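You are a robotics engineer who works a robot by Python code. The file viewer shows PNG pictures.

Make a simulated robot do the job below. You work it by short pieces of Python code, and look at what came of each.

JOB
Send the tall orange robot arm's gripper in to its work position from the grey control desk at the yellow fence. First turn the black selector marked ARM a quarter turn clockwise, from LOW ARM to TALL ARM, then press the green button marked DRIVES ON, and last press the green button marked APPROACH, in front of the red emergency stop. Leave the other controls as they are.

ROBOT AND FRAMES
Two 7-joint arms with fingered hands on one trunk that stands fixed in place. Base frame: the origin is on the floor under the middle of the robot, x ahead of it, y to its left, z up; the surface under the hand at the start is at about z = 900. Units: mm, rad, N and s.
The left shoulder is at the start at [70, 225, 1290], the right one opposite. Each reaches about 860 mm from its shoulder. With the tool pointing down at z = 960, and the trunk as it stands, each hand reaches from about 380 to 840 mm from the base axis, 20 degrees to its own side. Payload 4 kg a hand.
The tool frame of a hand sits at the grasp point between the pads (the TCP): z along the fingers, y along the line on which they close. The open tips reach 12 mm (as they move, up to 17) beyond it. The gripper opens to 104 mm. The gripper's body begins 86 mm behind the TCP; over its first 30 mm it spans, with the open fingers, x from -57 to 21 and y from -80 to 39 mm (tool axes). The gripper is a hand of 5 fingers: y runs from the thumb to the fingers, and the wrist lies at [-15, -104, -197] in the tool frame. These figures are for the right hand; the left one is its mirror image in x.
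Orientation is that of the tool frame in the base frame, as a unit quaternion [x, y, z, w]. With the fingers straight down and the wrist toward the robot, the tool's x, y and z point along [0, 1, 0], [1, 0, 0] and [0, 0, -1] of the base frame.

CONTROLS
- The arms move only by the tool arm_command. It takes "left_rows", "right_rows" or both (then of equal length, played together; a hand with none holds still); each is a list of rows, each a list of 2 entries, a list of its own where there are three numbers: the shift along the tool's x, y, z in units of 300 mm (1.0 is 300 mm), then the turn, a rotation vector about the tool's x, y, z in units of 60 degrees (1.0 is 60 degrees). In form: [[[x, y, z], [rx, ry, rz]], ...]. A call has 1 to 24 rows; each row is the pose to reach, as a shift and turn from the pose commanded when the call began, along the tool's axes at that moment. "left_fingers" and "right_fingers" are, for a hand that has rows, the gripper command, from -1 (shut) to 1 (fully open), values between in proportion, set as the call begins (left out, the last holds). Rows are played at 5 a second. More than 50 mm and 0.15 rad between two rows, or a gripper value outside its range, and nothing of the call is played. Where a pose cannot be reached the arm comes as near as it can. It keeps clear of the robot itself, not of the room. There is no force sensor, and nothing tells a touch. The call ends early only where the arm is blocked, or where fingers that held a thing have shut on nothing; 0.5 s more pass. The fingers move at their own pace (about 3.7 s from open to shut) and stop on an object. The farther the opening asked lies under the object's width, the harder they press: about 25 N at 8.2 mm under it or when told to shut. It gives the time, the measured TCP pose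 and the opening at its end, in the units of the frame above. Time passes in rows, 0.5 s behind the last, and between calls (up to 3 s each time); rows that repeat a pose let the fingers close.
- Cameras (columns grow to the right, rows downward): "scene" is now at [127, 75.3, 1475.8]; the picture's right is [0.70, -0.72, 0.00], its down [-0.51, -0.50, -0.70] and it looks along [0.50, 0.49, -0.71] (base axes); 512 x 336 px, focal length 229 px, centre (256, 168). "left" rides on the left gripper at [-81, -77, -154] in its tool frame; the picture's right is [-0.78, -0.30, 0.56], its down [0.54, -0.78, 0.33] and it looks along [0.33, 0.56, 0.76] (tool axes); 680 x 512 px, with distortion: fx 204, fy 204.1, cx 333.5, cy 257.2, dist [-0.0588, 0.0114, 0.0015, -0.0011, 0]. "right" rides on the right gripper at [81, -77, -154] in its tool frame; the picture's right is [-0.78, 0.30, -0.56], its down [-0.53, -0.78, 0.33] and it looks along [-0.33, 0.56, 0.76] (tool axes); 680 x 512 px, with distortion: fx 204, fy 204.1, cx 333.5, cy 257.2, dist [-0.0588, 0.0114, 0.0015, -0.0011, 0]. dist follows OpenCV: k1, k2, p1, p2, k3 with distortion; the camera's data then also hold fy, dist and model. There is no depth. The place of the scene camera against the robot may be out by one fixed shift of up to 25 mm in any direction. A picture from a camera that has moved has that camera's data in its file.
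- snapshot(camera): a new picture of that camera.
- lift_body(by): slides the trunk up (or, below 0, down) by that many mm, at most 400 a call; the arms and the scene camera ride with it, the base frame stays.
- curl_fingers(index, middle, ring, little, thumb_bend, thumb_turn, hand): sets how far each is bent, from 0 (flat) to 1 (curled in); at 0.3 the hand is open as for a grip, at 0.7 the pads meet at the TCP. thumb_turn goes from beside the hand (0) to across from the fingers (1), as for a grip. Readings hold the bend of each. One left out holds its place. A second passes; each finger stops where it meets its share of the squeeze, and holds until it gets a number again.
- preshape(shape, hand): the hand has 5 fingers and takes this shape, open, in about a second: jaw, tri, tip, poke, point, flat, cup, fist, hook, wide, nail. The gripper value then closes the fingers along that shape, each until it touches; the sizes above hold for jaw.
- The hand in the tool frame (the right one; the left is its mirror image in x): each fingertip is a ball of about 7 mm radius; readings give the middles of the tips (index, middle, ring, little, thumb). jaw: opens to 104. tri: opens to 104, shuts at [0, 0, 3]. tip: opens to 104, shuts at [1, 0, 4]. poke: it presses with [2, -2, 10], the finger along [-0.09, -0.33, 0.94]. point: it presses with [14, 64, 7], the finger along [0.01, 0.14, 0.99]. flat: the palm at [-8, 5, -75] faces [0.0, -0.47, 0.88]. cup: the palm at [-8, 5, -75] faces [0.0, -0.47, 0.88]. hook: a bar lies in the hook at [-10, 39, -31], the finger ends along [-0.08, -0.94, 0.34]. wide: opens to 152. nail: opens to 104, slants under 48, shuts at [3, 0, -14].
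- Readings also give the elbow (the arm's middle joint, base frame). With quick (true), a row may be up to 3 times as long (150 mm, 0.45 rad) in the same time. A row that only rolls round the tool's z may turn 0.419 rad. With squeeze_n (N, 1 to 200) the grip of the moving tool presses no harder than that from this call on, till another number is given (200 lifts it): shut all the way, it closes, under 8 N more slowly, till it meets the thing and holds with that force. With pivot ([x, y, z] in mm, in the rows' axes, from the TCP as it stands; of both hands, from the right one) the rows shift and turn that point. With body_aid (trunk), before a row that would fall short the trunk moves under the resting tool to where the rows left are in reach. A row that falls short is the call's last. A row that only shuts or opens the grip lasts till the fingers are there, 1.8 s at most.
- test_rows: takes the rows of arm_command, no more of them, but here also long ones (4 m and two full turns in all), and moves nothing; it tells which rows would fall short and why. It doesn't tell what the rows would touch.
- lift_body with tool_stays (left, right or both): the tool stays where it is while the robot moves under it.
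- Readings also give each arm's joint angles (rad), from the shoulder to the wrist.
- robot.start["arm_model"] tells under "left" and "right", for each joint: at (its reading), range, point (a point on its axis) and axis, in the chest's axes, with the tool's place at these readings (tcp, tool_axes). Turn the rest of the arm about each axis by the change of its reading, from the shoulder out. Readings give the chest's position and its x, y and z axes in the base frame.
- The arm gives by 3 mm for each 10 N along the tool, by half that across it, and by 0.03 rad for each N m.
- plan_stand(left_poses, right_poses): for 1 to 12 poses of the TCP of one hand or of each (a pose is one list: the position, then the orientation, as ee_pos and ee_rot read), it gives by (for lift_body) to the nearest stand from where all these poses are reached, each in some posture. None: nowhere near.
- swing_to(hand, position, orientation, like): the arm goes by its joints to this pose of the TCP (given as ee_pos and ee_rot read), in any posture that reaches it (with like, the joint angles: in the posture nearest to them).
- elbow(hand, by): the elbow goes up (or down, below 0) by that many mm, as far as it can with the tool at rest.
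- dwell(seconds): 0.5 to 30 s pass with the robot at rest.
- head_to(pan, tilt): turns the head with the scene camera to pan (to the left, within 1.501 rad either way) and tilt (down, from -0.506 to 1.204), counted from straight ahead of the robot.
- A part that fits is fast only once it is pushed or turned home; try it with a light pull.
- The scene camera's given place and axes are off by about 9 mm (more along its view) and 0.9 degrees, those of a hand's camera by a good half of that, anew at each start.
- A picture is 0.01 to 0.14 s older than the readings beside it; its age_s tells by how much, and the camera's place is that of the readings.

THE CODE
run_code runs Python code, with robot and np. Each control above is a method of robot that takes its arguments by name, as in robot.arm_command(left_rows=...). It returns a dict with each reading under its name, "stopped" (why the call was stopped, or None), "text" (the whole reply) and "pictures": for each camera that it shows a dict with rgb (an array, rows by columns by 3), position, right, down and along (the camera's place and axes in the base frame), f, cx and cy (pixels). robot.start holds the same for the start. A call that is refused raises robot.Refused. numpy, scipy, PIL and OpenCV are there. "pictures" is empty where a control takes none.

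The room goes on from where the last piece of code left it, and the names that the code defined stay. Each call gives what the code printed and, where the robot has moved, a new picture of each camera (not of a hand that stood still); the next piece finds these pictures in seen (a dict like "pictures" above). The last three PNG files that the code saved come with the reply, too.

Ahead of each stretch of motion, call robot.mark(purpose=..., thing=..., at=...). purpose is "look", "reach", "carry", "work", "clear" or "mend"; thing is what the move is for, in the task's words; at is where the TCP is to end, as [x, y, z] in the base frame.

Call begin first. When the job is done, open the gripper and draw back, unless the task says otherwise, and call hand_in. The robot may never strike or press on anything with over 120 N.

Request:
begin()

```text
The code runs in /workdir/runs/start0.
time_s: 0.0
left_ee_pos: [376.3, 412.0, 1176.8]
left_ee_rot: [0.707, 0.707, 0.0, -0.001]
left_gripper_width: 103.6
left_shape: jaw
left_bend: [0.3, 0.3, 0.3, 0.3, 0.3, 0.97]
left_fingertips: [[-5.9, 58.1, 3.1], [11.0, 59.1, 3.7], [28.9, 59.5, 0.3], [42.6, 57.5, -18.9], [0.0, -59.0, 1.4]]
left_joint angles: [-0.429, 1.236, 0.97, 2.304, 1.368, -1.583, 0.445]
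left_elbow: [41.1, 539.3, 1203.2]
right_ee_pos: [589.2, 32.9, 1148.0]
right_ee_rot: [0.706, 0.708, 0.0, 0.0]
right_gripper_width: 103.7
right_shape: jaw
right_bend: [0.3, 0.3, 0.3, 0.3, 0.3, 0.97]
right_fingertips: [[6.7, 58.2, 2.7], [-11.8, 58.8, 4.6], [-28.7, 58.8, -0.1], [-43.1, 57.2, -18.6], [-0.2, -58.5, 2.1]]
right_joint angles: [1.541, 0.211, -1.365, 1.557, -2.229, 1.593, -1.874]
right_elbow: [395.3, -274.2, 1286.2]
trunk travel left (down, up): [-785.0, 155.0]
chest position: [0.5, 0.9, 1288.9]
chest axes: [[1.0, 0.0002, -0.0002], [-0.0002, 1.0, -0.0002], [0.0002, 0.0002, 1.0]]
head pan, tilt: [0.773, 0.796]
at 0 s; pictures: scene, right, left
```

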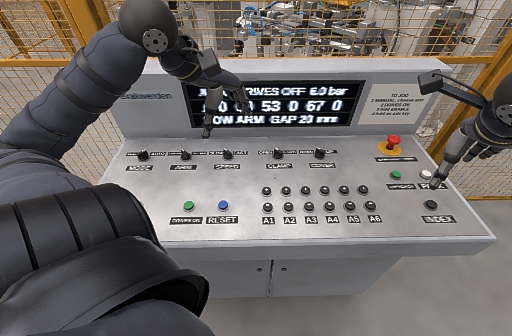

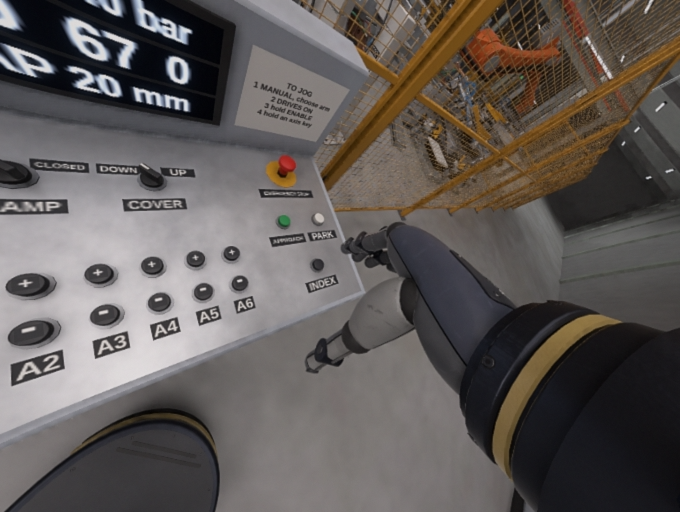

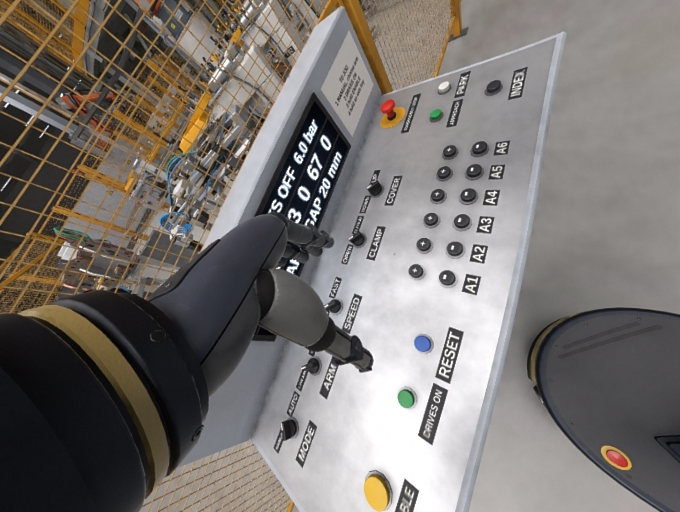

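```python
import numpy as np, cv2, json
from PIL import Image
S=robot.start
print(S.keys())
for k,p in S['pictures'].items():
    print(k,{a:(b if a!='rgb' else b.shape) for a,b in p.items()})
    Image.fromarray(p['rgb']).resize((p['rgb'].shape[1]*3,p['rgb'].shape[0]*3),Image.LANCZOS).save(f'{k}0.png')
print(S['arm_model'])
```

```text
dict_keys(['stopped', 'text', 'time_s', 'left_ee_pos', 'left_ee_rot', 'left_gripper_width', 'left_shape', 'left_bend', 'left_fingertips', 'left_joint angles', 'left_elbow', 'right_ee_pos', 'right_ee_rot', 'right_gripper_width', 'right_shape', 'right_bend', 'right_fingertips', 'right_joint angles', 'right_elbow', 'trunk travel left (down, up)', 'chest position', 'chest axes', 'head pan, tilt', 'pictures', 'arm_model'])
scene {'position': array([ 127. ,   75.3, 1475.8]), 'right': array([ 0.6985, -0.7156,  0.    ]), 'down': array([-0.5112, -0.499 , -0.6998]), 'along': array([ 0.5007,  0.4888, -0.7144]), 'f': 228.6, 'cx': 256.0, 'cy': 168.0, 'age_s': 0.042, 'rgb': (336, 512, 3)}
right {'position': array([ 513.3,  113.8, 1300.7]), 'right': array([ 0.2981, -0.7759,  0.556 ]), 'down': array([-0.7767, -0.5357, -0.3312]), 'along': array([ 0.5548, -0.3331, -0.7623]), 'f': 204.0, 'cx': 333.5, 'cy': 257.2, 'fy': 204.1, 'dist': array([-0.0588,  0.0114,  0.0015, -0.0011,  0.    ]), 'model': 'radial', 'age_s': 0.042, 'rgb': (512, 680, 3)}
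left {'position': array([ 300.4,  328.9, 1330.2]), 'right': array([-0.2984, -0.7752, -0.5568]), 'down': array([-0.7759,  0.5367, -0.3314]), 'along': array([ 0.5557,  0.3331, -0.7617]), 'f': 204.0, 'cx': 333.5, 'cy': 257.2, 'fy': 204.1, 'dist': array([-0.0588,  0.0114,  0.0015, -0.0011,  0.    ]), 'model': 'radial', 'age_s': 0.047, 'rgb': (512, 680, 3)}
{'left': {'at': [-0.4297, 1.23552, 0.9711, 2.30436, 1.36834, -1.58232, 0.44436], 'range': [[-1.15192, 2.96706], [-0.40143, 2.56563], [-2.56563, 2.56563], [0.03491, 2.51327], [-2.86234, 2.86234], [-2.00713, 2.00713], [-3.00197, 3.00197]], 'point': [[69.8, 154.8, 0.1], [69.8, 224.8, 0.1], [56.2, 318.3, -29.5], [41.3, 541.8, -89.1], [121.4, 516.8, -32.4], [271.9, 426.0, 84.0], [305.0, 426.1, 40.1]], 'axis': [[0.0, -1.0, -0.0002], [0.9092, 0.0001, -0.4164], [0.137, -0.9444, 0.2989], [0.5286, -0.1855, -0.8284], [-0.714, 0.4306, -0.5521], [-0.3435, -0.9025, -0.2598], [-0.6018, -0.0008, 0.7986]], 'slides': [False, False, False, False, False, False, False], 'tcp': [376.3, 411.2, -113.3], 'tool_axes': [[0.0002, 1.0, 0.0011], [1.0, -0.0002, 0.0], [0.0, 0.0011, -1.0]]}, 'right': {'at': [1.5413, 0.21101, -1.36467, 1.55666, -2.22861, 1.59331, -1.87483], 'range': [[-1.15192, 2.96706], [-0.40143, 2.56563], [-2.56563, 2.56563], [0.03491, 2.51327], [-2.86234, 2.86234], [-2.00713, 2.00713], [-3.00197, 3.00197]], 'point': [[69.8, -155.2, 0.0], [69.8, -225.2, 0.0], [166.6, -246.0, -2.8], [396.6, -275.2, -5.5], [438.3, -185.0, 13.6], [485.7, 16.1, 55.4], [518.8, 16.1, 11.5]], 'axis': [[0.0, -1.0, -0.0002], [-0.0293, 0.0002, -0.9996], [0.9774, -0.2094, -0.0287], [-0.0142, -0.2004, 0.9796], [0.2247, 0.954, 0.1984], [-0.7624, 0.2989, -0.5739], [0.6016, 0.0008, -0.7988]], 'slides': [False, False, False, False, False, False, False], 'tcp': [590.1,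 31.2, -141.8], 'tool_axes': [[-0.0009, 1.0, 0.0004], [1.0, 0.0009, -0.0002], [-0.0002, 0.0004, -1.0]]}}
at 0 s; pictures: scene0.png
```

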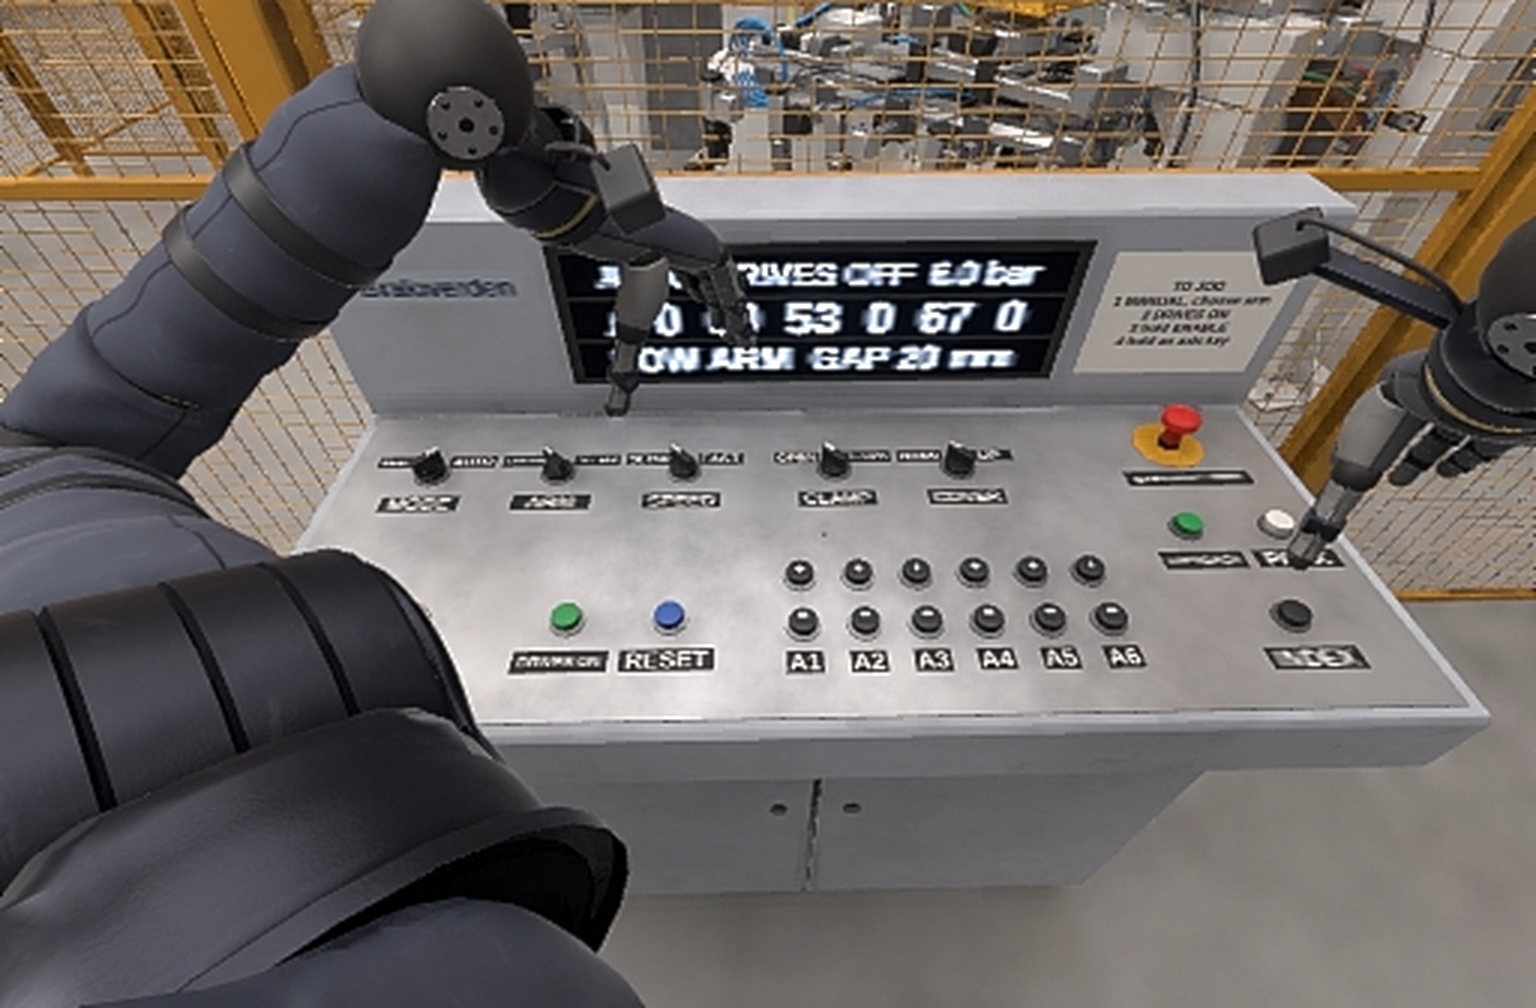

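View /workdir/runs/start0/left0.png

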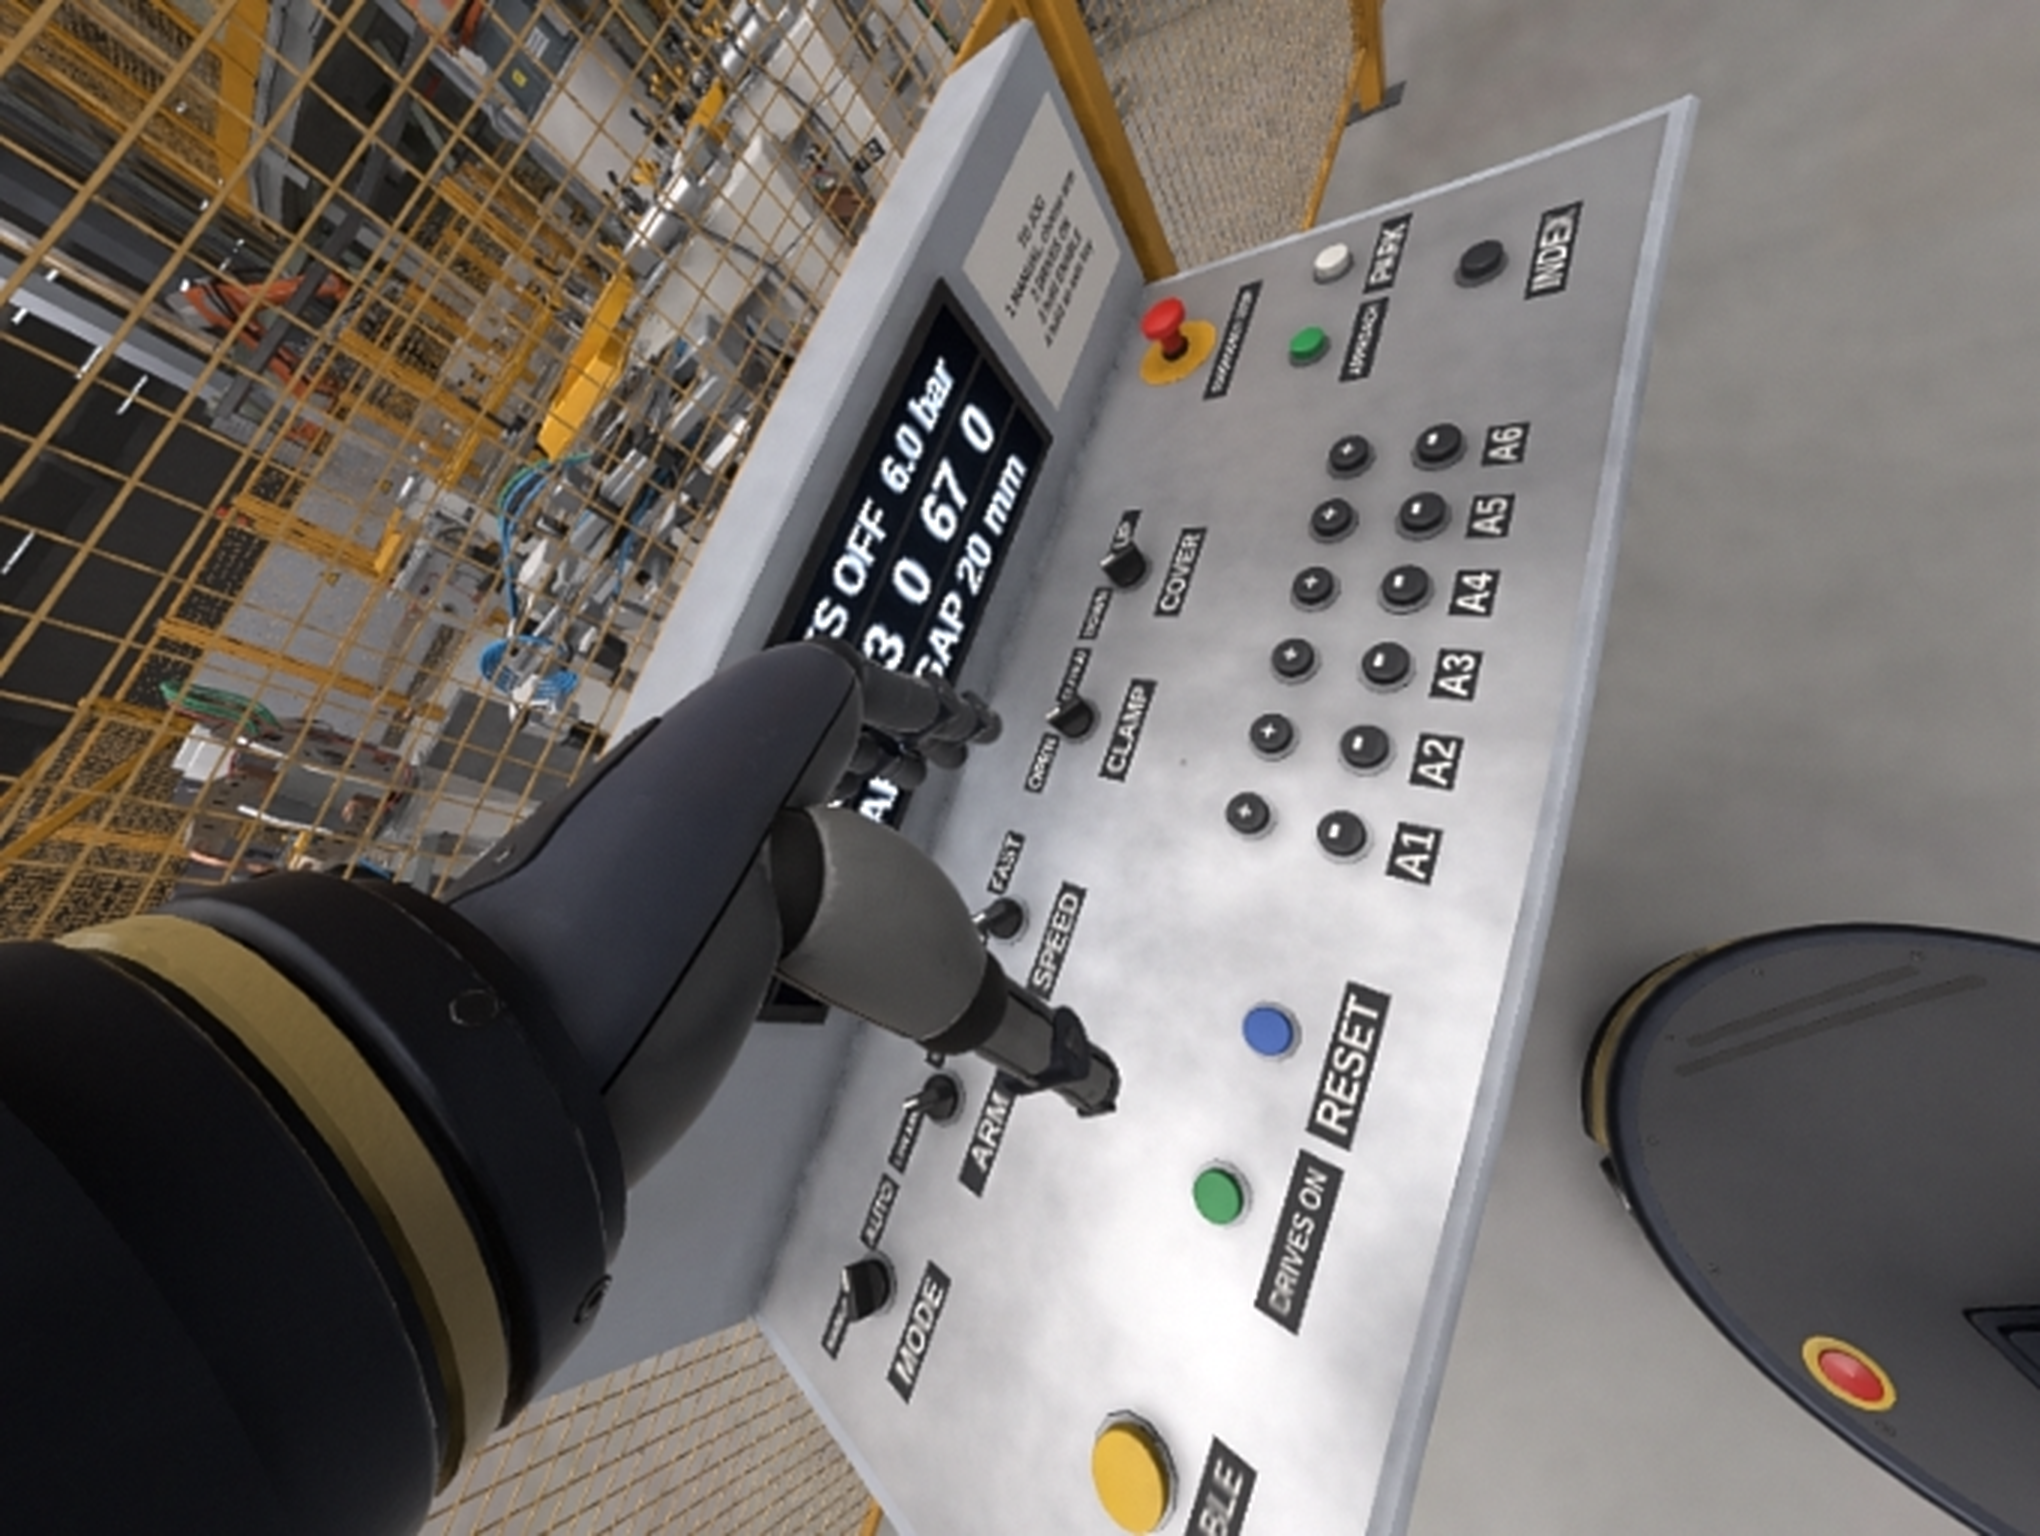

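View /workdir/runs/start0/right0.png

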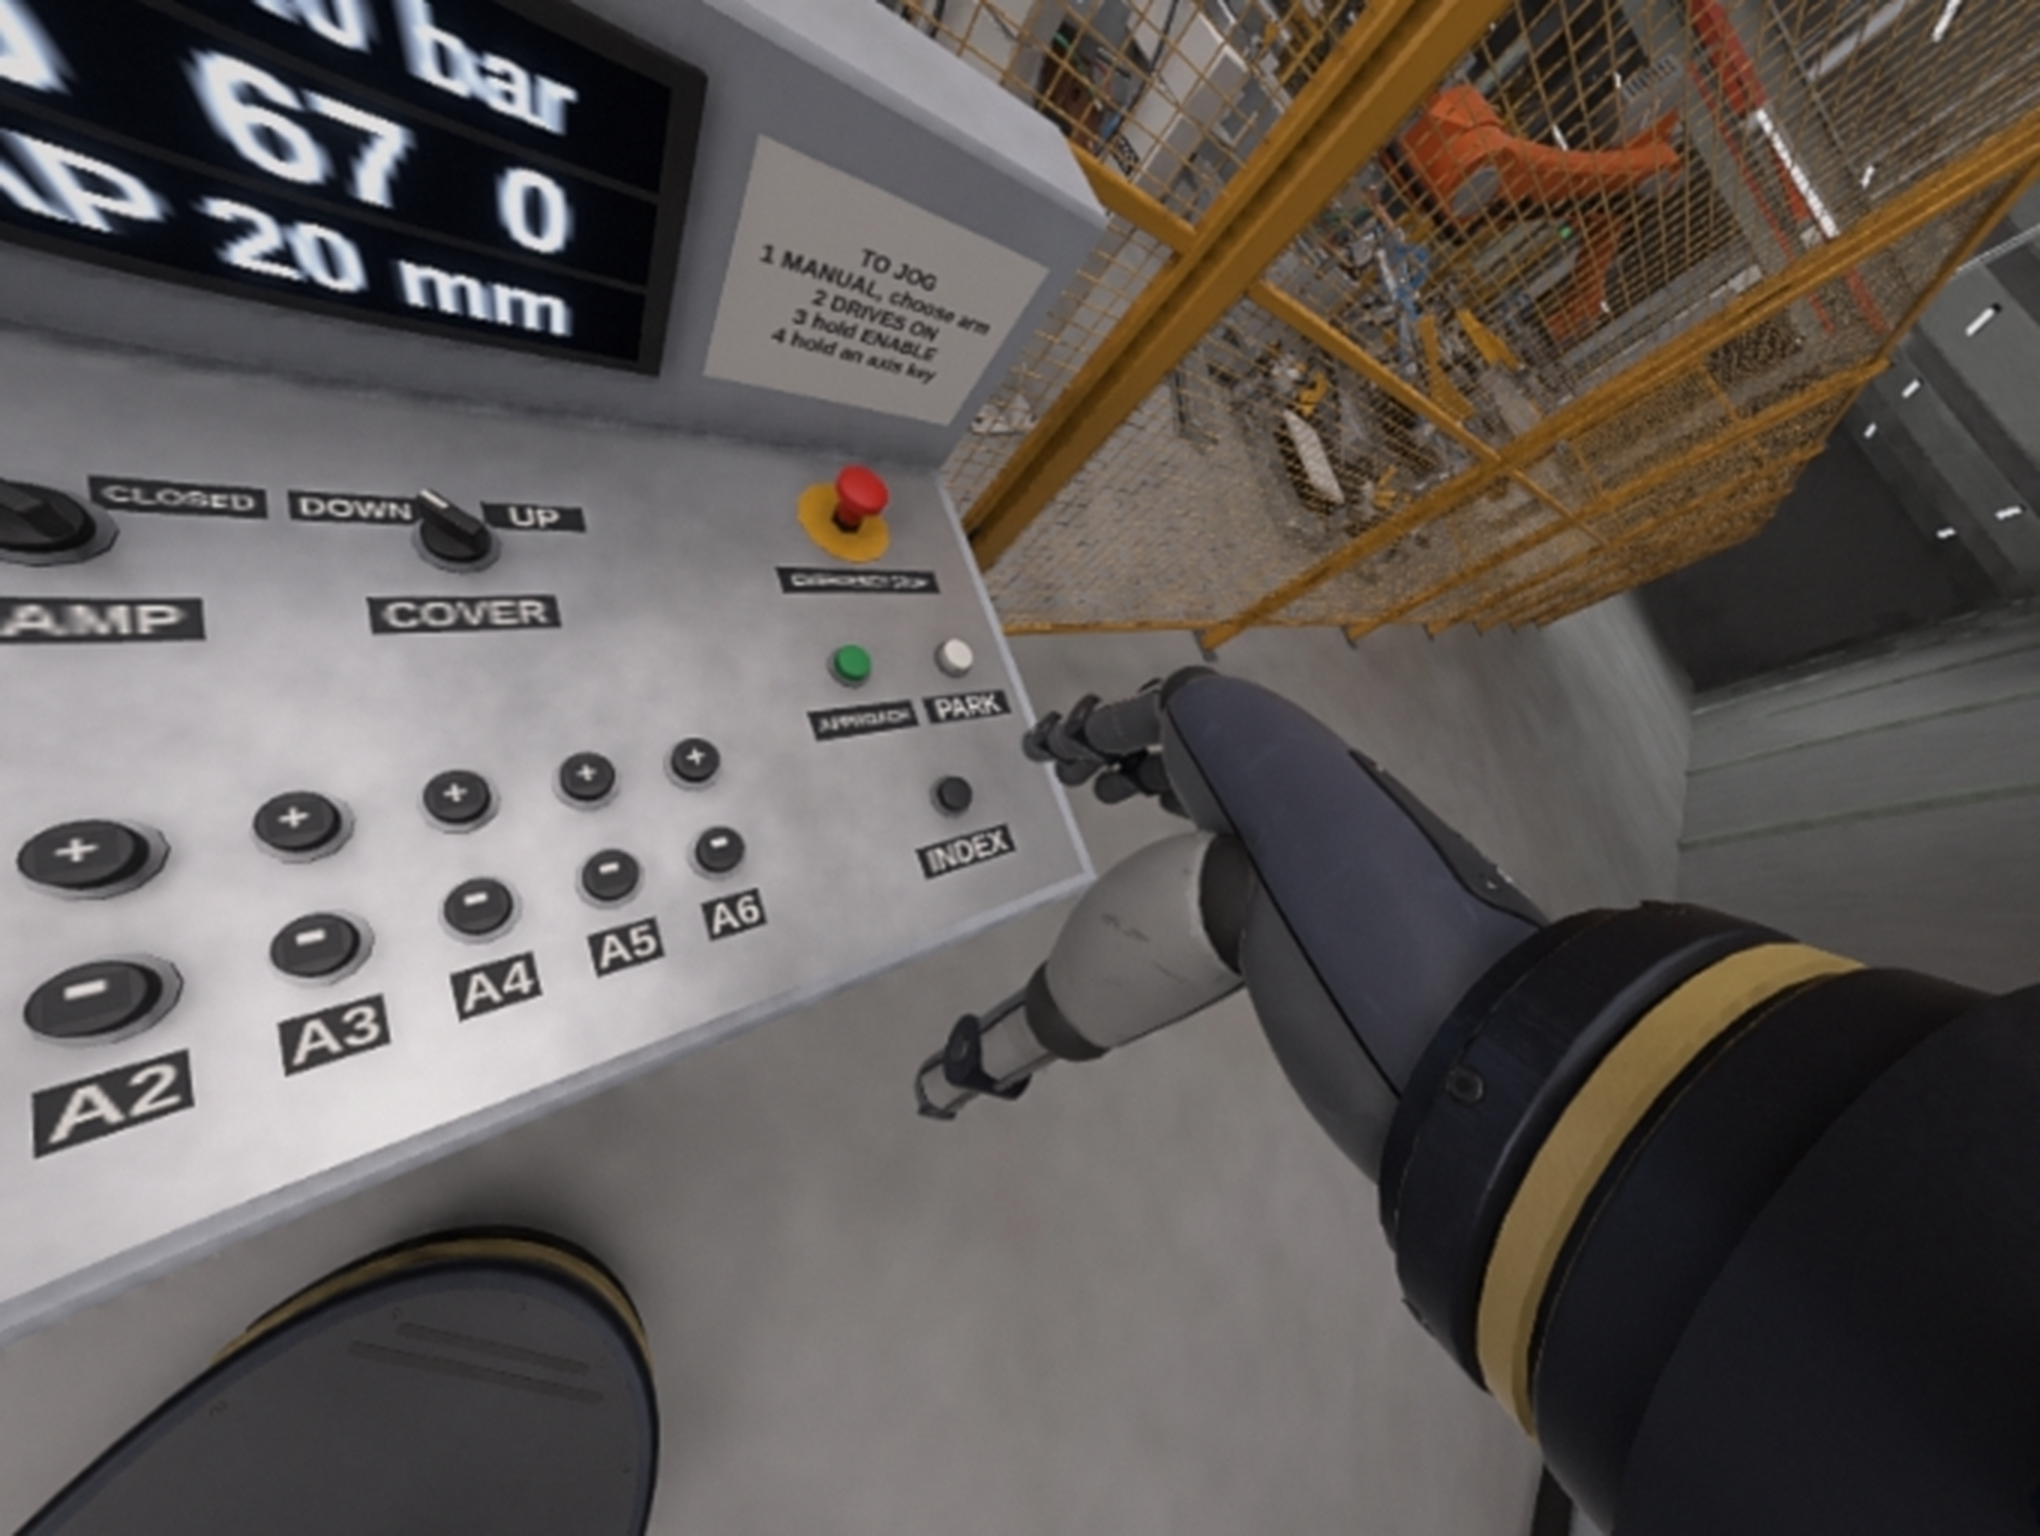

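```python
from scipy.spatial.transform import Rotation as Rot
from scipy.optimize import least_squares
np.set_printoptions(precision=3,suppress=True,linewidth=160)
P0=S['pictures']
def camR(p):
    R=np.array([p['right'],p['down'],p['along']]).T
    u,s,v=np.linalg.svd(R); return u@v
def Kd(p):
    return np.array([[p['f'],0,p['cx']],[0,p.get('fy',p['f']),p['cy']],[0,0,1.]]), np.array(p.get('dist',np.zeros(5)),float)
def ray(p,uv,corr=None):
    K,d=Kd(p)
    n=cv2.undistortPointsIter(np.array([[uv]],float),K,d,None,None,(3,100,1e-9))[0,0]
    R=camR(p); o=np.array(p['position'],float)
    if corr is not None:
        o=o+R@corr[:3]; R=R@Rot.from_rotvec(corr[3:]).as_matrix()
    v=R@np.array([n[0],n[1],1]); return o,v/np.linalg.norm(v)
def proj(p,X,corr=None):
    K,d=Kd(p);R=camR(p); o=np.array(p['position'],float)
    if corr is not None:
        o=o+R@corr[:3]; R=R@Rot.from_rotvec(corr[3:]).as_matrix()
    Xc=(np.atleast_2d(X)-o)@R
    return cv2.projectPoints(Xc,np.zeros(3),np.zeros(3),K,d)[0][:,0]
def tri(rays):
    A=0;b=0
    for o,v in rays:
        M=np.eye(3)-np.outer(v,v);A=A+M;b=b+M@o
    X=np.linalg.solve(A,b)
    return X,[np.linalg.norm(np.cross(X-o,v)) for o,v in rays]
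obs3={'APP':[(1188,523),(1306,343),(852,662)],'PARK':[(1277,521),(1330,260),(955,656)],'INDEX':[(1294,613),(1481,260),(954,794)],
'ES':[(1182,418),(1161,318),(862,490)],
'A6+':[(1090,566),(1347,451),(696,757)],'A5+':[(1032,566),(1329,515),(587,772)],'A4+':[(974,567),(1311,583),(455,793)],'A3+':[(916,568),(1290,655),(293,817)],'A2+':[(858,568),(1269,732),(77,851)],'A1+':[(799,569),(1245,811),None],
'A6-':[(1112,612),(1434,439),(719,843)],'A5-':[(1050,613),(1417,510),(610,868)],'A4-':[(988,614),(1400,582),(476,900)],'A3-':[(927,615),(1380,660),(311,937)],'A2-':[(865,616),(1358,743),(85,990)],'A1-':[(803,617),(1335,830),None],
'DRV':[(566,616),(1218,1195),None],'RST':[(669,614),(1267,1030),None],
'noteTL':[(1115,252),(962,268),(760,134)],'noteBL':[(1073,373),(1058,410),(704,375)],'noteBR':[(1243,372),(1121,258),(948,426)],'noteTR':[None,(1048,92),(1049,269)],
'scrBR':[(1052,379),(1054,440),(660,377)],'scrTR':[(1098,239),(944,277),(707,73)],
'cornerFR':[(1489,717),(1697,97),(1097,878)],
}
cams=['scene','left','right']
obs={k:[None if q is None else (np.array(q)+.5)/3-.5 for q in v] for k,v in obs3.items()}
X0={}
for k,v in obs.items():
    X,e=tri([ray(P0[c],q) for c,q in zip(cams,v) if q is not None]);X0[k]=X
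    s=''
    if v[1] is not None and v[2] is not None:
        s=tri([ray(P0[c],q) for c,q in zip(cams[1:],v[1:])])
    print(k,X,np.round(e,1),s)
```

```text
APP [780.798  99.452 940.859] [9.2 8.5 5.1] (array([795.65 ,  92.525, 918.891]), [np.float64(1.1904802025831263), np.float64(1.1904802025831545)])
PARK [840.239  35.526 946.342] [9.5 8.5 4.1] (array([858.318,  26.111, 923.782]), [np.float64(0.8611832980677473), np.float64(0.8611832980679578)])
INDEX [734.499 -13.659 940.074] [8.5 9.8 1.6] (array([746.928, -24.621, 918.003]), [np.float64(3.1539047176444863), np.float64(3.1539047176446244)])
ES [899.179 165.335 972.449] [12.7  7.5  8.4] (array([917.943, 160.686, 951.67 ]), [np.float64(0.735877709146795), np.float64(0.735877709146867)])
A6+ [661.761 145.433 934.967] [8.8 8.2 6. ] (array([670.176, 140.025, 914.928]), [np.float64(1.639905948109084), np.float64(1.639905948109174)])
A5+ [623.72  186.483 932.238] [9.6 8.  6.8] (array([630.02 , 182.208, 913.274]), [np.float64(1.6091117584324224), np.float64(1.6091117584322376)])
A4+ [583.799 227.465 929.886] [10.2  7.5  7.4] (array([588.076, 224.211, 912.289]), [np.float64(1.3906450420248104), np.float64(1.3906450420248913)])
A3+ [544.392 269.358 926.807] [10.5  6.8  7.6] (array([547.005, 267.003, 910.766]), [np.float64(1.1094679426439975), np.float64(1.10946794264391)])
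A2+ [503.617 311.126 924.95 ] [11.7  7.   8.6] (array([505.039, 309.618, 907.91 ]), [np.float64(0.9289332649909493), np.float64(0.9289332649910684)])
A1+ [445.293 348.367 958.832] [2.3 2.3] 
A6- [622.931 106.107 936.067] [7.5 8.6 4.3] (array([628.962, 100.133, 917.448]), [np.float64(2.601238734060308), np.float64(2.601238734060096)])
A5- [584.943 146.73  931.196] [8.4 8.6 5.6] (array([589.483, 141.559, 912.32 ]), [np.float64(2.401178911279465), np.float64(2.401178911279395)])
A4- [544.576 187.663 929.723] [8.7 7.7 6.3] (array([547.3  , 183.542, 912.877]), [np.float64(2.028716134258345), np.float64(2.0287161342583278)])
A3- [505.071 229.213 926.7  ] [9.  7.2 6.5] (array([506.273, 226.206, 911.113]), [np.float64(1.929670556022522), np.float64(1.929670556022727)])
A2- [464.325 271.387 924.268] [9.4 6.5 7. ] (array([464.414, 269.178, 909.484]), [np.float64(1.4535858164868667), np.float64(1.4535858164869042)])
A1- [411.417 311.855 950.231] [2.2 2.2] 
DRV [264.25  469.115 946.273] [3.3 3.3] 
RST [329.772 401.827 950.388] [0.8 0.8] 
noteTL [ 896.518  295.505 1124.448] [17.3  6.  11.5] (array([ 902.77 ,  291.191, 1114.769]), [np.float64(2.0789986726378396), np.float64(2.0789986726377823)])
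noteBL [886.91  290.988 977.412] [15.   6.7 10.3] (array([900.682, 288.908, 960.293]), [np.float64(0.8075951124306323), np.float64(0.8075951124305295)])
noteBR [1026.601  145.015  979.958] [14.7  9.1  8.4] (array([1052.812,  138.735,  957.583]), [np.float64(0.7511391316458333), np.float64(0.7511391316456457)])
noteTR [1039.314  140.661 1119.099] [1.1 1.1] (array([1039.314,  140.661, 1119.099]), [np.float64(1.0943784826227227), np.float64(1.0943784826225507)])
scrBR [871.384 309.866 966.457] [15.1  7.7  9.3] (array([882.789, 309.072, 949.463]), [np.float64(0.28072352976289683), np.float64(0.2807235297630903)])
scrTR [ 874.214  312.161 1139.294] [17.9  8.  10.1] (array([ 876.106,  308.16 , 1130.398]), [np.float64(0.7480577622321672), np.float64(0.7480577622323158)])
cornerFR [ 748.566 -167.711  925.94 ] [ 9.3 12.4  4.1] (array([ 767.785, -193.313,  895.206]), [np.float64(6.050685483921086), np.float64(6.0506854839211766)])
at 0 s; pictures: none, as the robot has not moved
```

```python
keys=list(obs)
def ba(horiz=True):
    def res(x):
        c=x[:18].reshape(3,6);X=x[18:-1].reshape(-1,3);r=[]
        for i,k in enumerate(keys):
            for j,cn in enumerate(cams):
                if obs[k][j] is not None:
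                    r+=list((proj(P0[cn],X[i],c[j])[0]-obs[k][j])/0.5)
            if horiz and (k[0]=='A' or k in('PARK','INDEX','DRV','RST')): r.append((X[i,2]-x[-1])/0.7)
        r+=list(c[0,:3]/14)+list(c[0,3:]/np.radians(.6))
        for j in(1,2): r+=list(c[j,:3]/3)+list(c[j,3:]/np.radians(.35))
        return np.array(r)
    x0=np.r_[np.zeros(18),np.concatenate([X0[k] for k in keys]),915]
    s=least_squares(res,x0,x_scale='jac')
    return s
for h in(False,True):
    s=ba(h);print('cost',s.cost,len(s.fun));c=s.x[:18].reshape(3,6)
    print(c[:,:3],np.degrees(c[:,3:]))
    XB=dict(zip(keys,s.x[18:-1].reshape(-1,3)))
    for k in keys: print(k,XB[k].round(1))
def crop(p,cx,cy,w,name,sc=12):
    im=Image.fromarray(p['rgb']).crop((cx-w,cy-w,cx+w,cy+w)).resize((2*w*sc,2*w*sc),Image.BICUBIC);im.save(name);return im
crop(P0['left'],305,395,50,'c1.png',10);crop(P0['right'],150,177,30,'c2.png',14);crop(P0['scene'],185,160,55,'c3.png',10)
```

```text
cost 18.53613829544211 158
[[-1.824 11.872  4.855]
 [-0.354  0.469  2.769]
 [ 2.18   0.677 -2.125]] [[-0.57   0.403  0.525]
 [-0.315 -0.188 -0.282]
 [ 0.028 -0.048  0.17 ]]
APP [809.8  91.4 904.2]
PARK [879.1  21.1 905.4]
INDEX [759.2 -29.9 904.1]
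ES [939.6 161.9 936.1]
A6+ [675.9 141.4 906.1]
A5+ [633.7 184.6 906.5]
A4+ [590.3 227.1 907.2]
A3+ [548.  270.1 907.1]
A2+ [505.4 312.5 906.4]
A1+ [461.5 355.2 910.6]
A6- [633.7 100.4 909. ]
A5- [592.3 143.1 906.5]
A4- [548.8 185.8 908.3]
A3- [506.9 228.7 908. ]
A2- [464.4 271.7 907.8]
A1- [422.  314.2 907.5]
DRV [263.2 481.4 908.5]
RST [334.  411.4 907.6]
noteTL [ 918.9  297.5 1107.9]
noteBL [916.3 294.9 948.9]
noteBR [1085.3  139.4  939.6]
noteTR [1075.6  140.5 1108. ]
scrBR [896.6 314.8 939.6]
scrTR [ 890.9  314.8 1125.6]
cornerFR [ 771.4 -193.   891.8]
cost 20.93373447102511 175
[[-1.534 12.617  5.889]
 [-0.305  0.605  3.143]
 [ 2.501  0.703 -2.447]] [[-0.478  0.453  0.421]
 [-0.174 -0.18  -0.344]
 [ 0.111 -0.021  0.176]]
APP [807.3  91.9 908.5]
PARK [877.4  21.7 908.6]
INDEX [757.1 -28.4 908.4]
ES [937.8 161.8 939. ]
A6+ [675.4 141.3 908.6]
A5+ [633.6 184.3 908.6]
A4+ [590.5 226.8 908.6]
A3+ [548.3 269.6 908.6]
A2+ [505.7 311.6 908.4]
A1+ [463.3 355.  908.7]
A6- [634.6 100.  908.9]
A5- [592.3 143.  908.6]
A4- [549.3 185.6 908.8]
A3- [507.4 228.5 908.8]
A2- [464.9 271.4 908.7]
A1- [422.7 313.7 908.6]
DRV [264.4 480.7 908.6]
RST [334.9 410.6 908.6]
noteTL [ 917.8  297.1 1109.5]
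noteBL [915.  294.3 951.3]
noteBR [1082.1  139.5  943.2]
noteTR [1072.9  140.6 1110.3]
scrBR [895.4 314.2 942. ]
scrTR [ 889.9  314.4 1127. ]
cornerFR [ 770.2 -191.4  895.1]
at 0 s; pictures: c1.png, c2.png, c3.png
```

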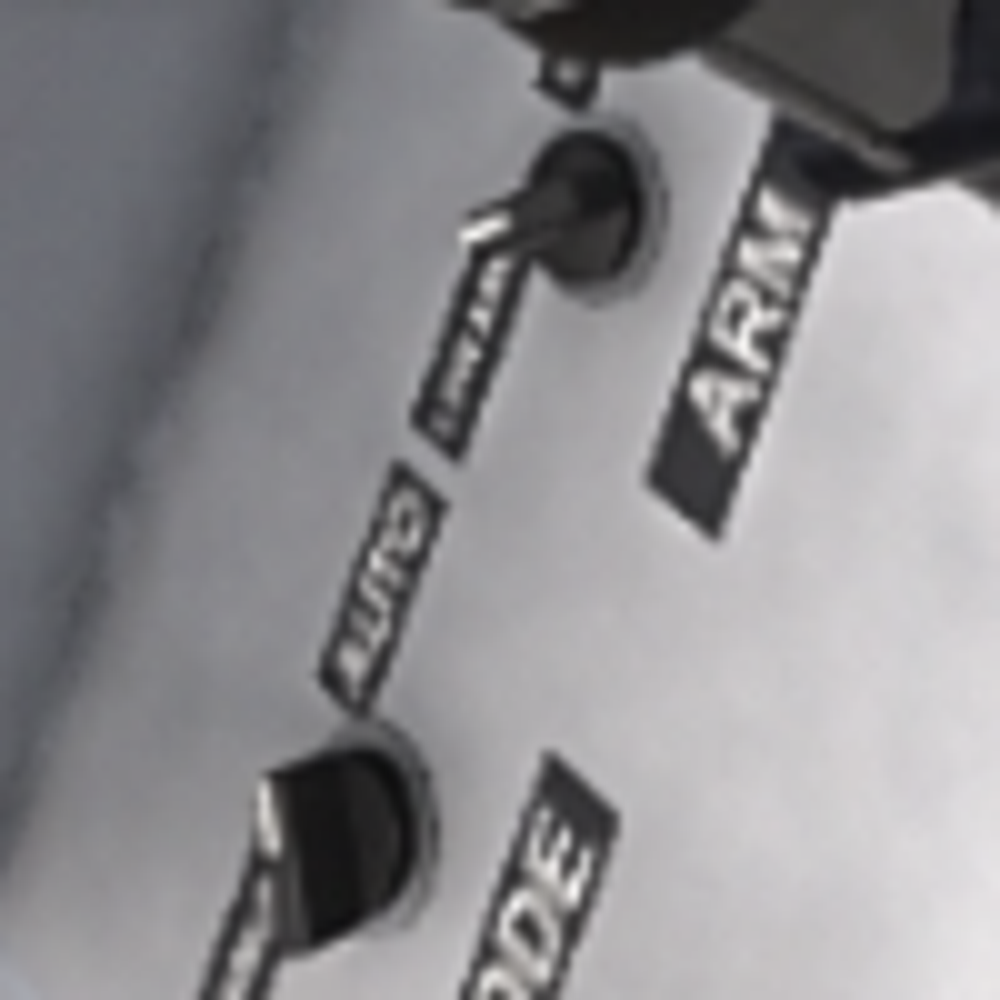

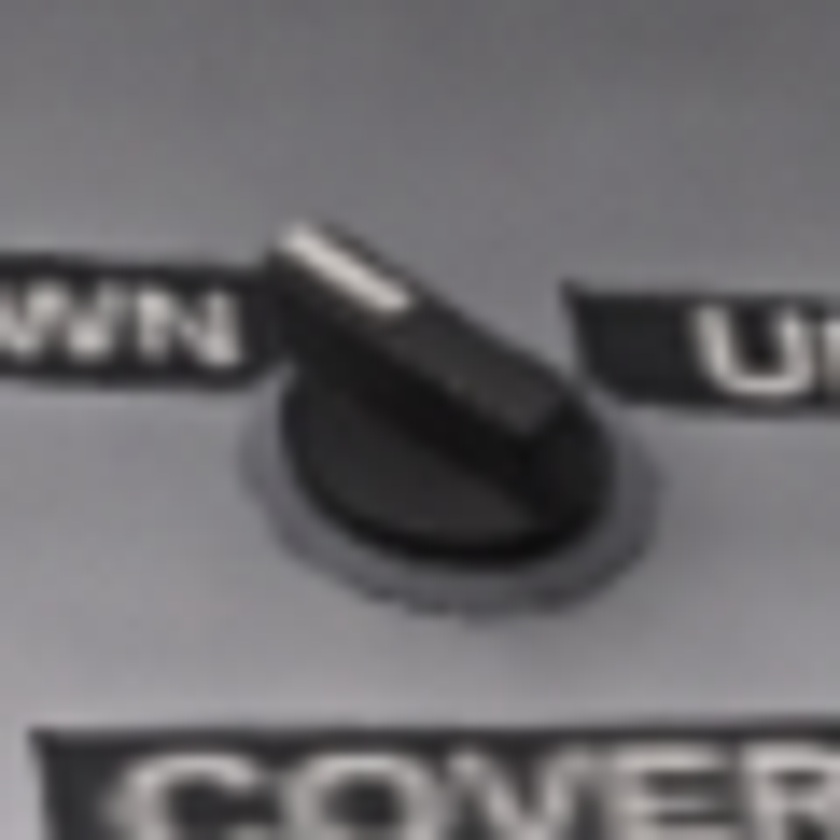

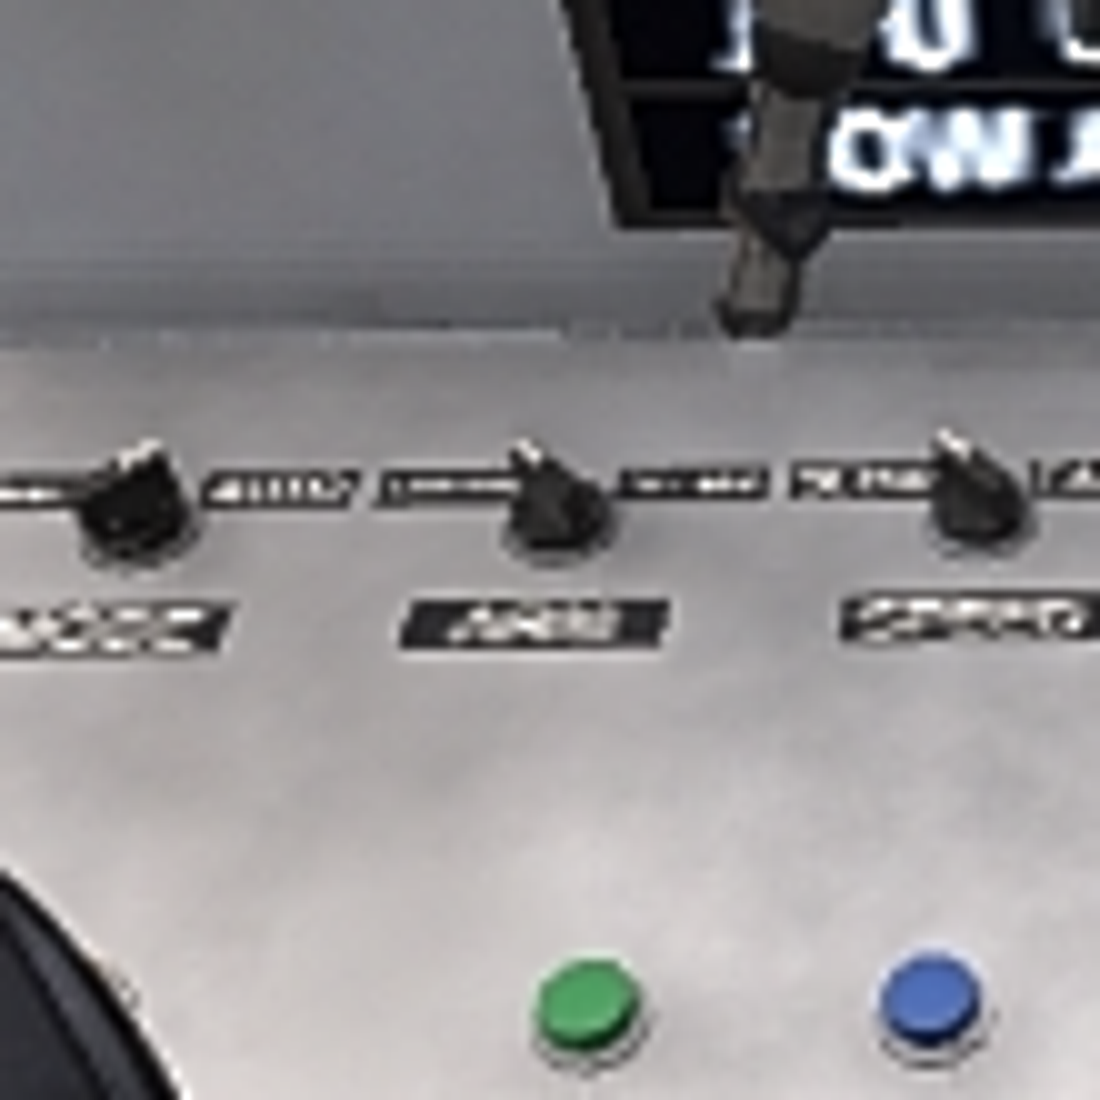

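```python
CC=dict(zip(cams,c))
def cp(cx,cy,w,sc,q): return np.array([cx-w,cy-w])+(np.array(q)+.5)/sc-.5
def onz(p,uv,z,corr=None):
    o,v=ray(p,uv,corr);return o+v*(z-o[2])/v[2]
a=crop(P0['left'],375,188,20,'t.png',20);b=crop(P0['scene'],319,153,20,'t.png',20)
im=Image.new('RGB',(1600,800));im.paste(a,(0,0));im.paste(b,(800,0));im.save('c1.png')
# ARM white mark
wl=cp(305,395,50,10,(487,226));ws=cp(185,160,55,10,(527,452))
print('ARM mark',tri([ray(P0['left'],wl,CC['left']),ray(P0['scene'],ws,CC['scene'])]))
wl=cp(305,395,50,10,(265,815));ws=cp(185,160,55,10,(138,455))
print('MODE mark',tri([ray(P0['left'],wl,CC['left']),ray(P0['scene'],ws,CC['scene'])]))
def ortho(p,corr,cen,z,half=60,sc=6):
    n=int(2*half*sc);g=(np.arange(n)+.5)/sc-half
    # up = +x, left = +y
    YY,XX=np.meshgrid(cen[1]-g,cen[0]-g)
    uv=proj(p,np.c_[XX.ravel(),YY.ravel(),np.full(n*n,z)],corr).reshape(n,n,2).astype(np.float32)
    im=cv2.remap(p['rgb'],uv[...,0],uv[...,1],cv2.INTER_CUBIC)
    im=(255*(im/255.)**0.6).astype(np.uint8)
    for t in range(-half,half+1,10):
        for s_ in range(-half,half+1,10):
            cv2.circle(im,(int((t+half)*sc),int((s_+half)*sc)),3 if t==0 and s_==0 else 1,(255,0,0),-1)
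    return im
ims=[np.hstack([ortho(P0[cn],CC[cn],(385,660),z,50,5) for z in(900,910,930)]) for cn in('left','scene')]
Image.fromarray(np.vstack(ims)).save('c2.png')
ims=[np.hstack([ortho(P0[cn],CC[cn],(700,340),z,50,5) for z in(900,910,930)]) for cn in('left','scene','right')]
Image.fromarray(np.vstack(ims)).save('c3.png')
```

```text
ARM mark (array([382.049, 680.387, 924.906]), [np.float64(0.7127493186126478), np.float64(0.712749318612603)])
MODE mark (array([285.458, 777.349, 926.315]), [np.float64(0.036914553936255076), np.float64(0.036914553936218494)])
at 0 s; pictures: c1.png, c2.png, c3.png
```

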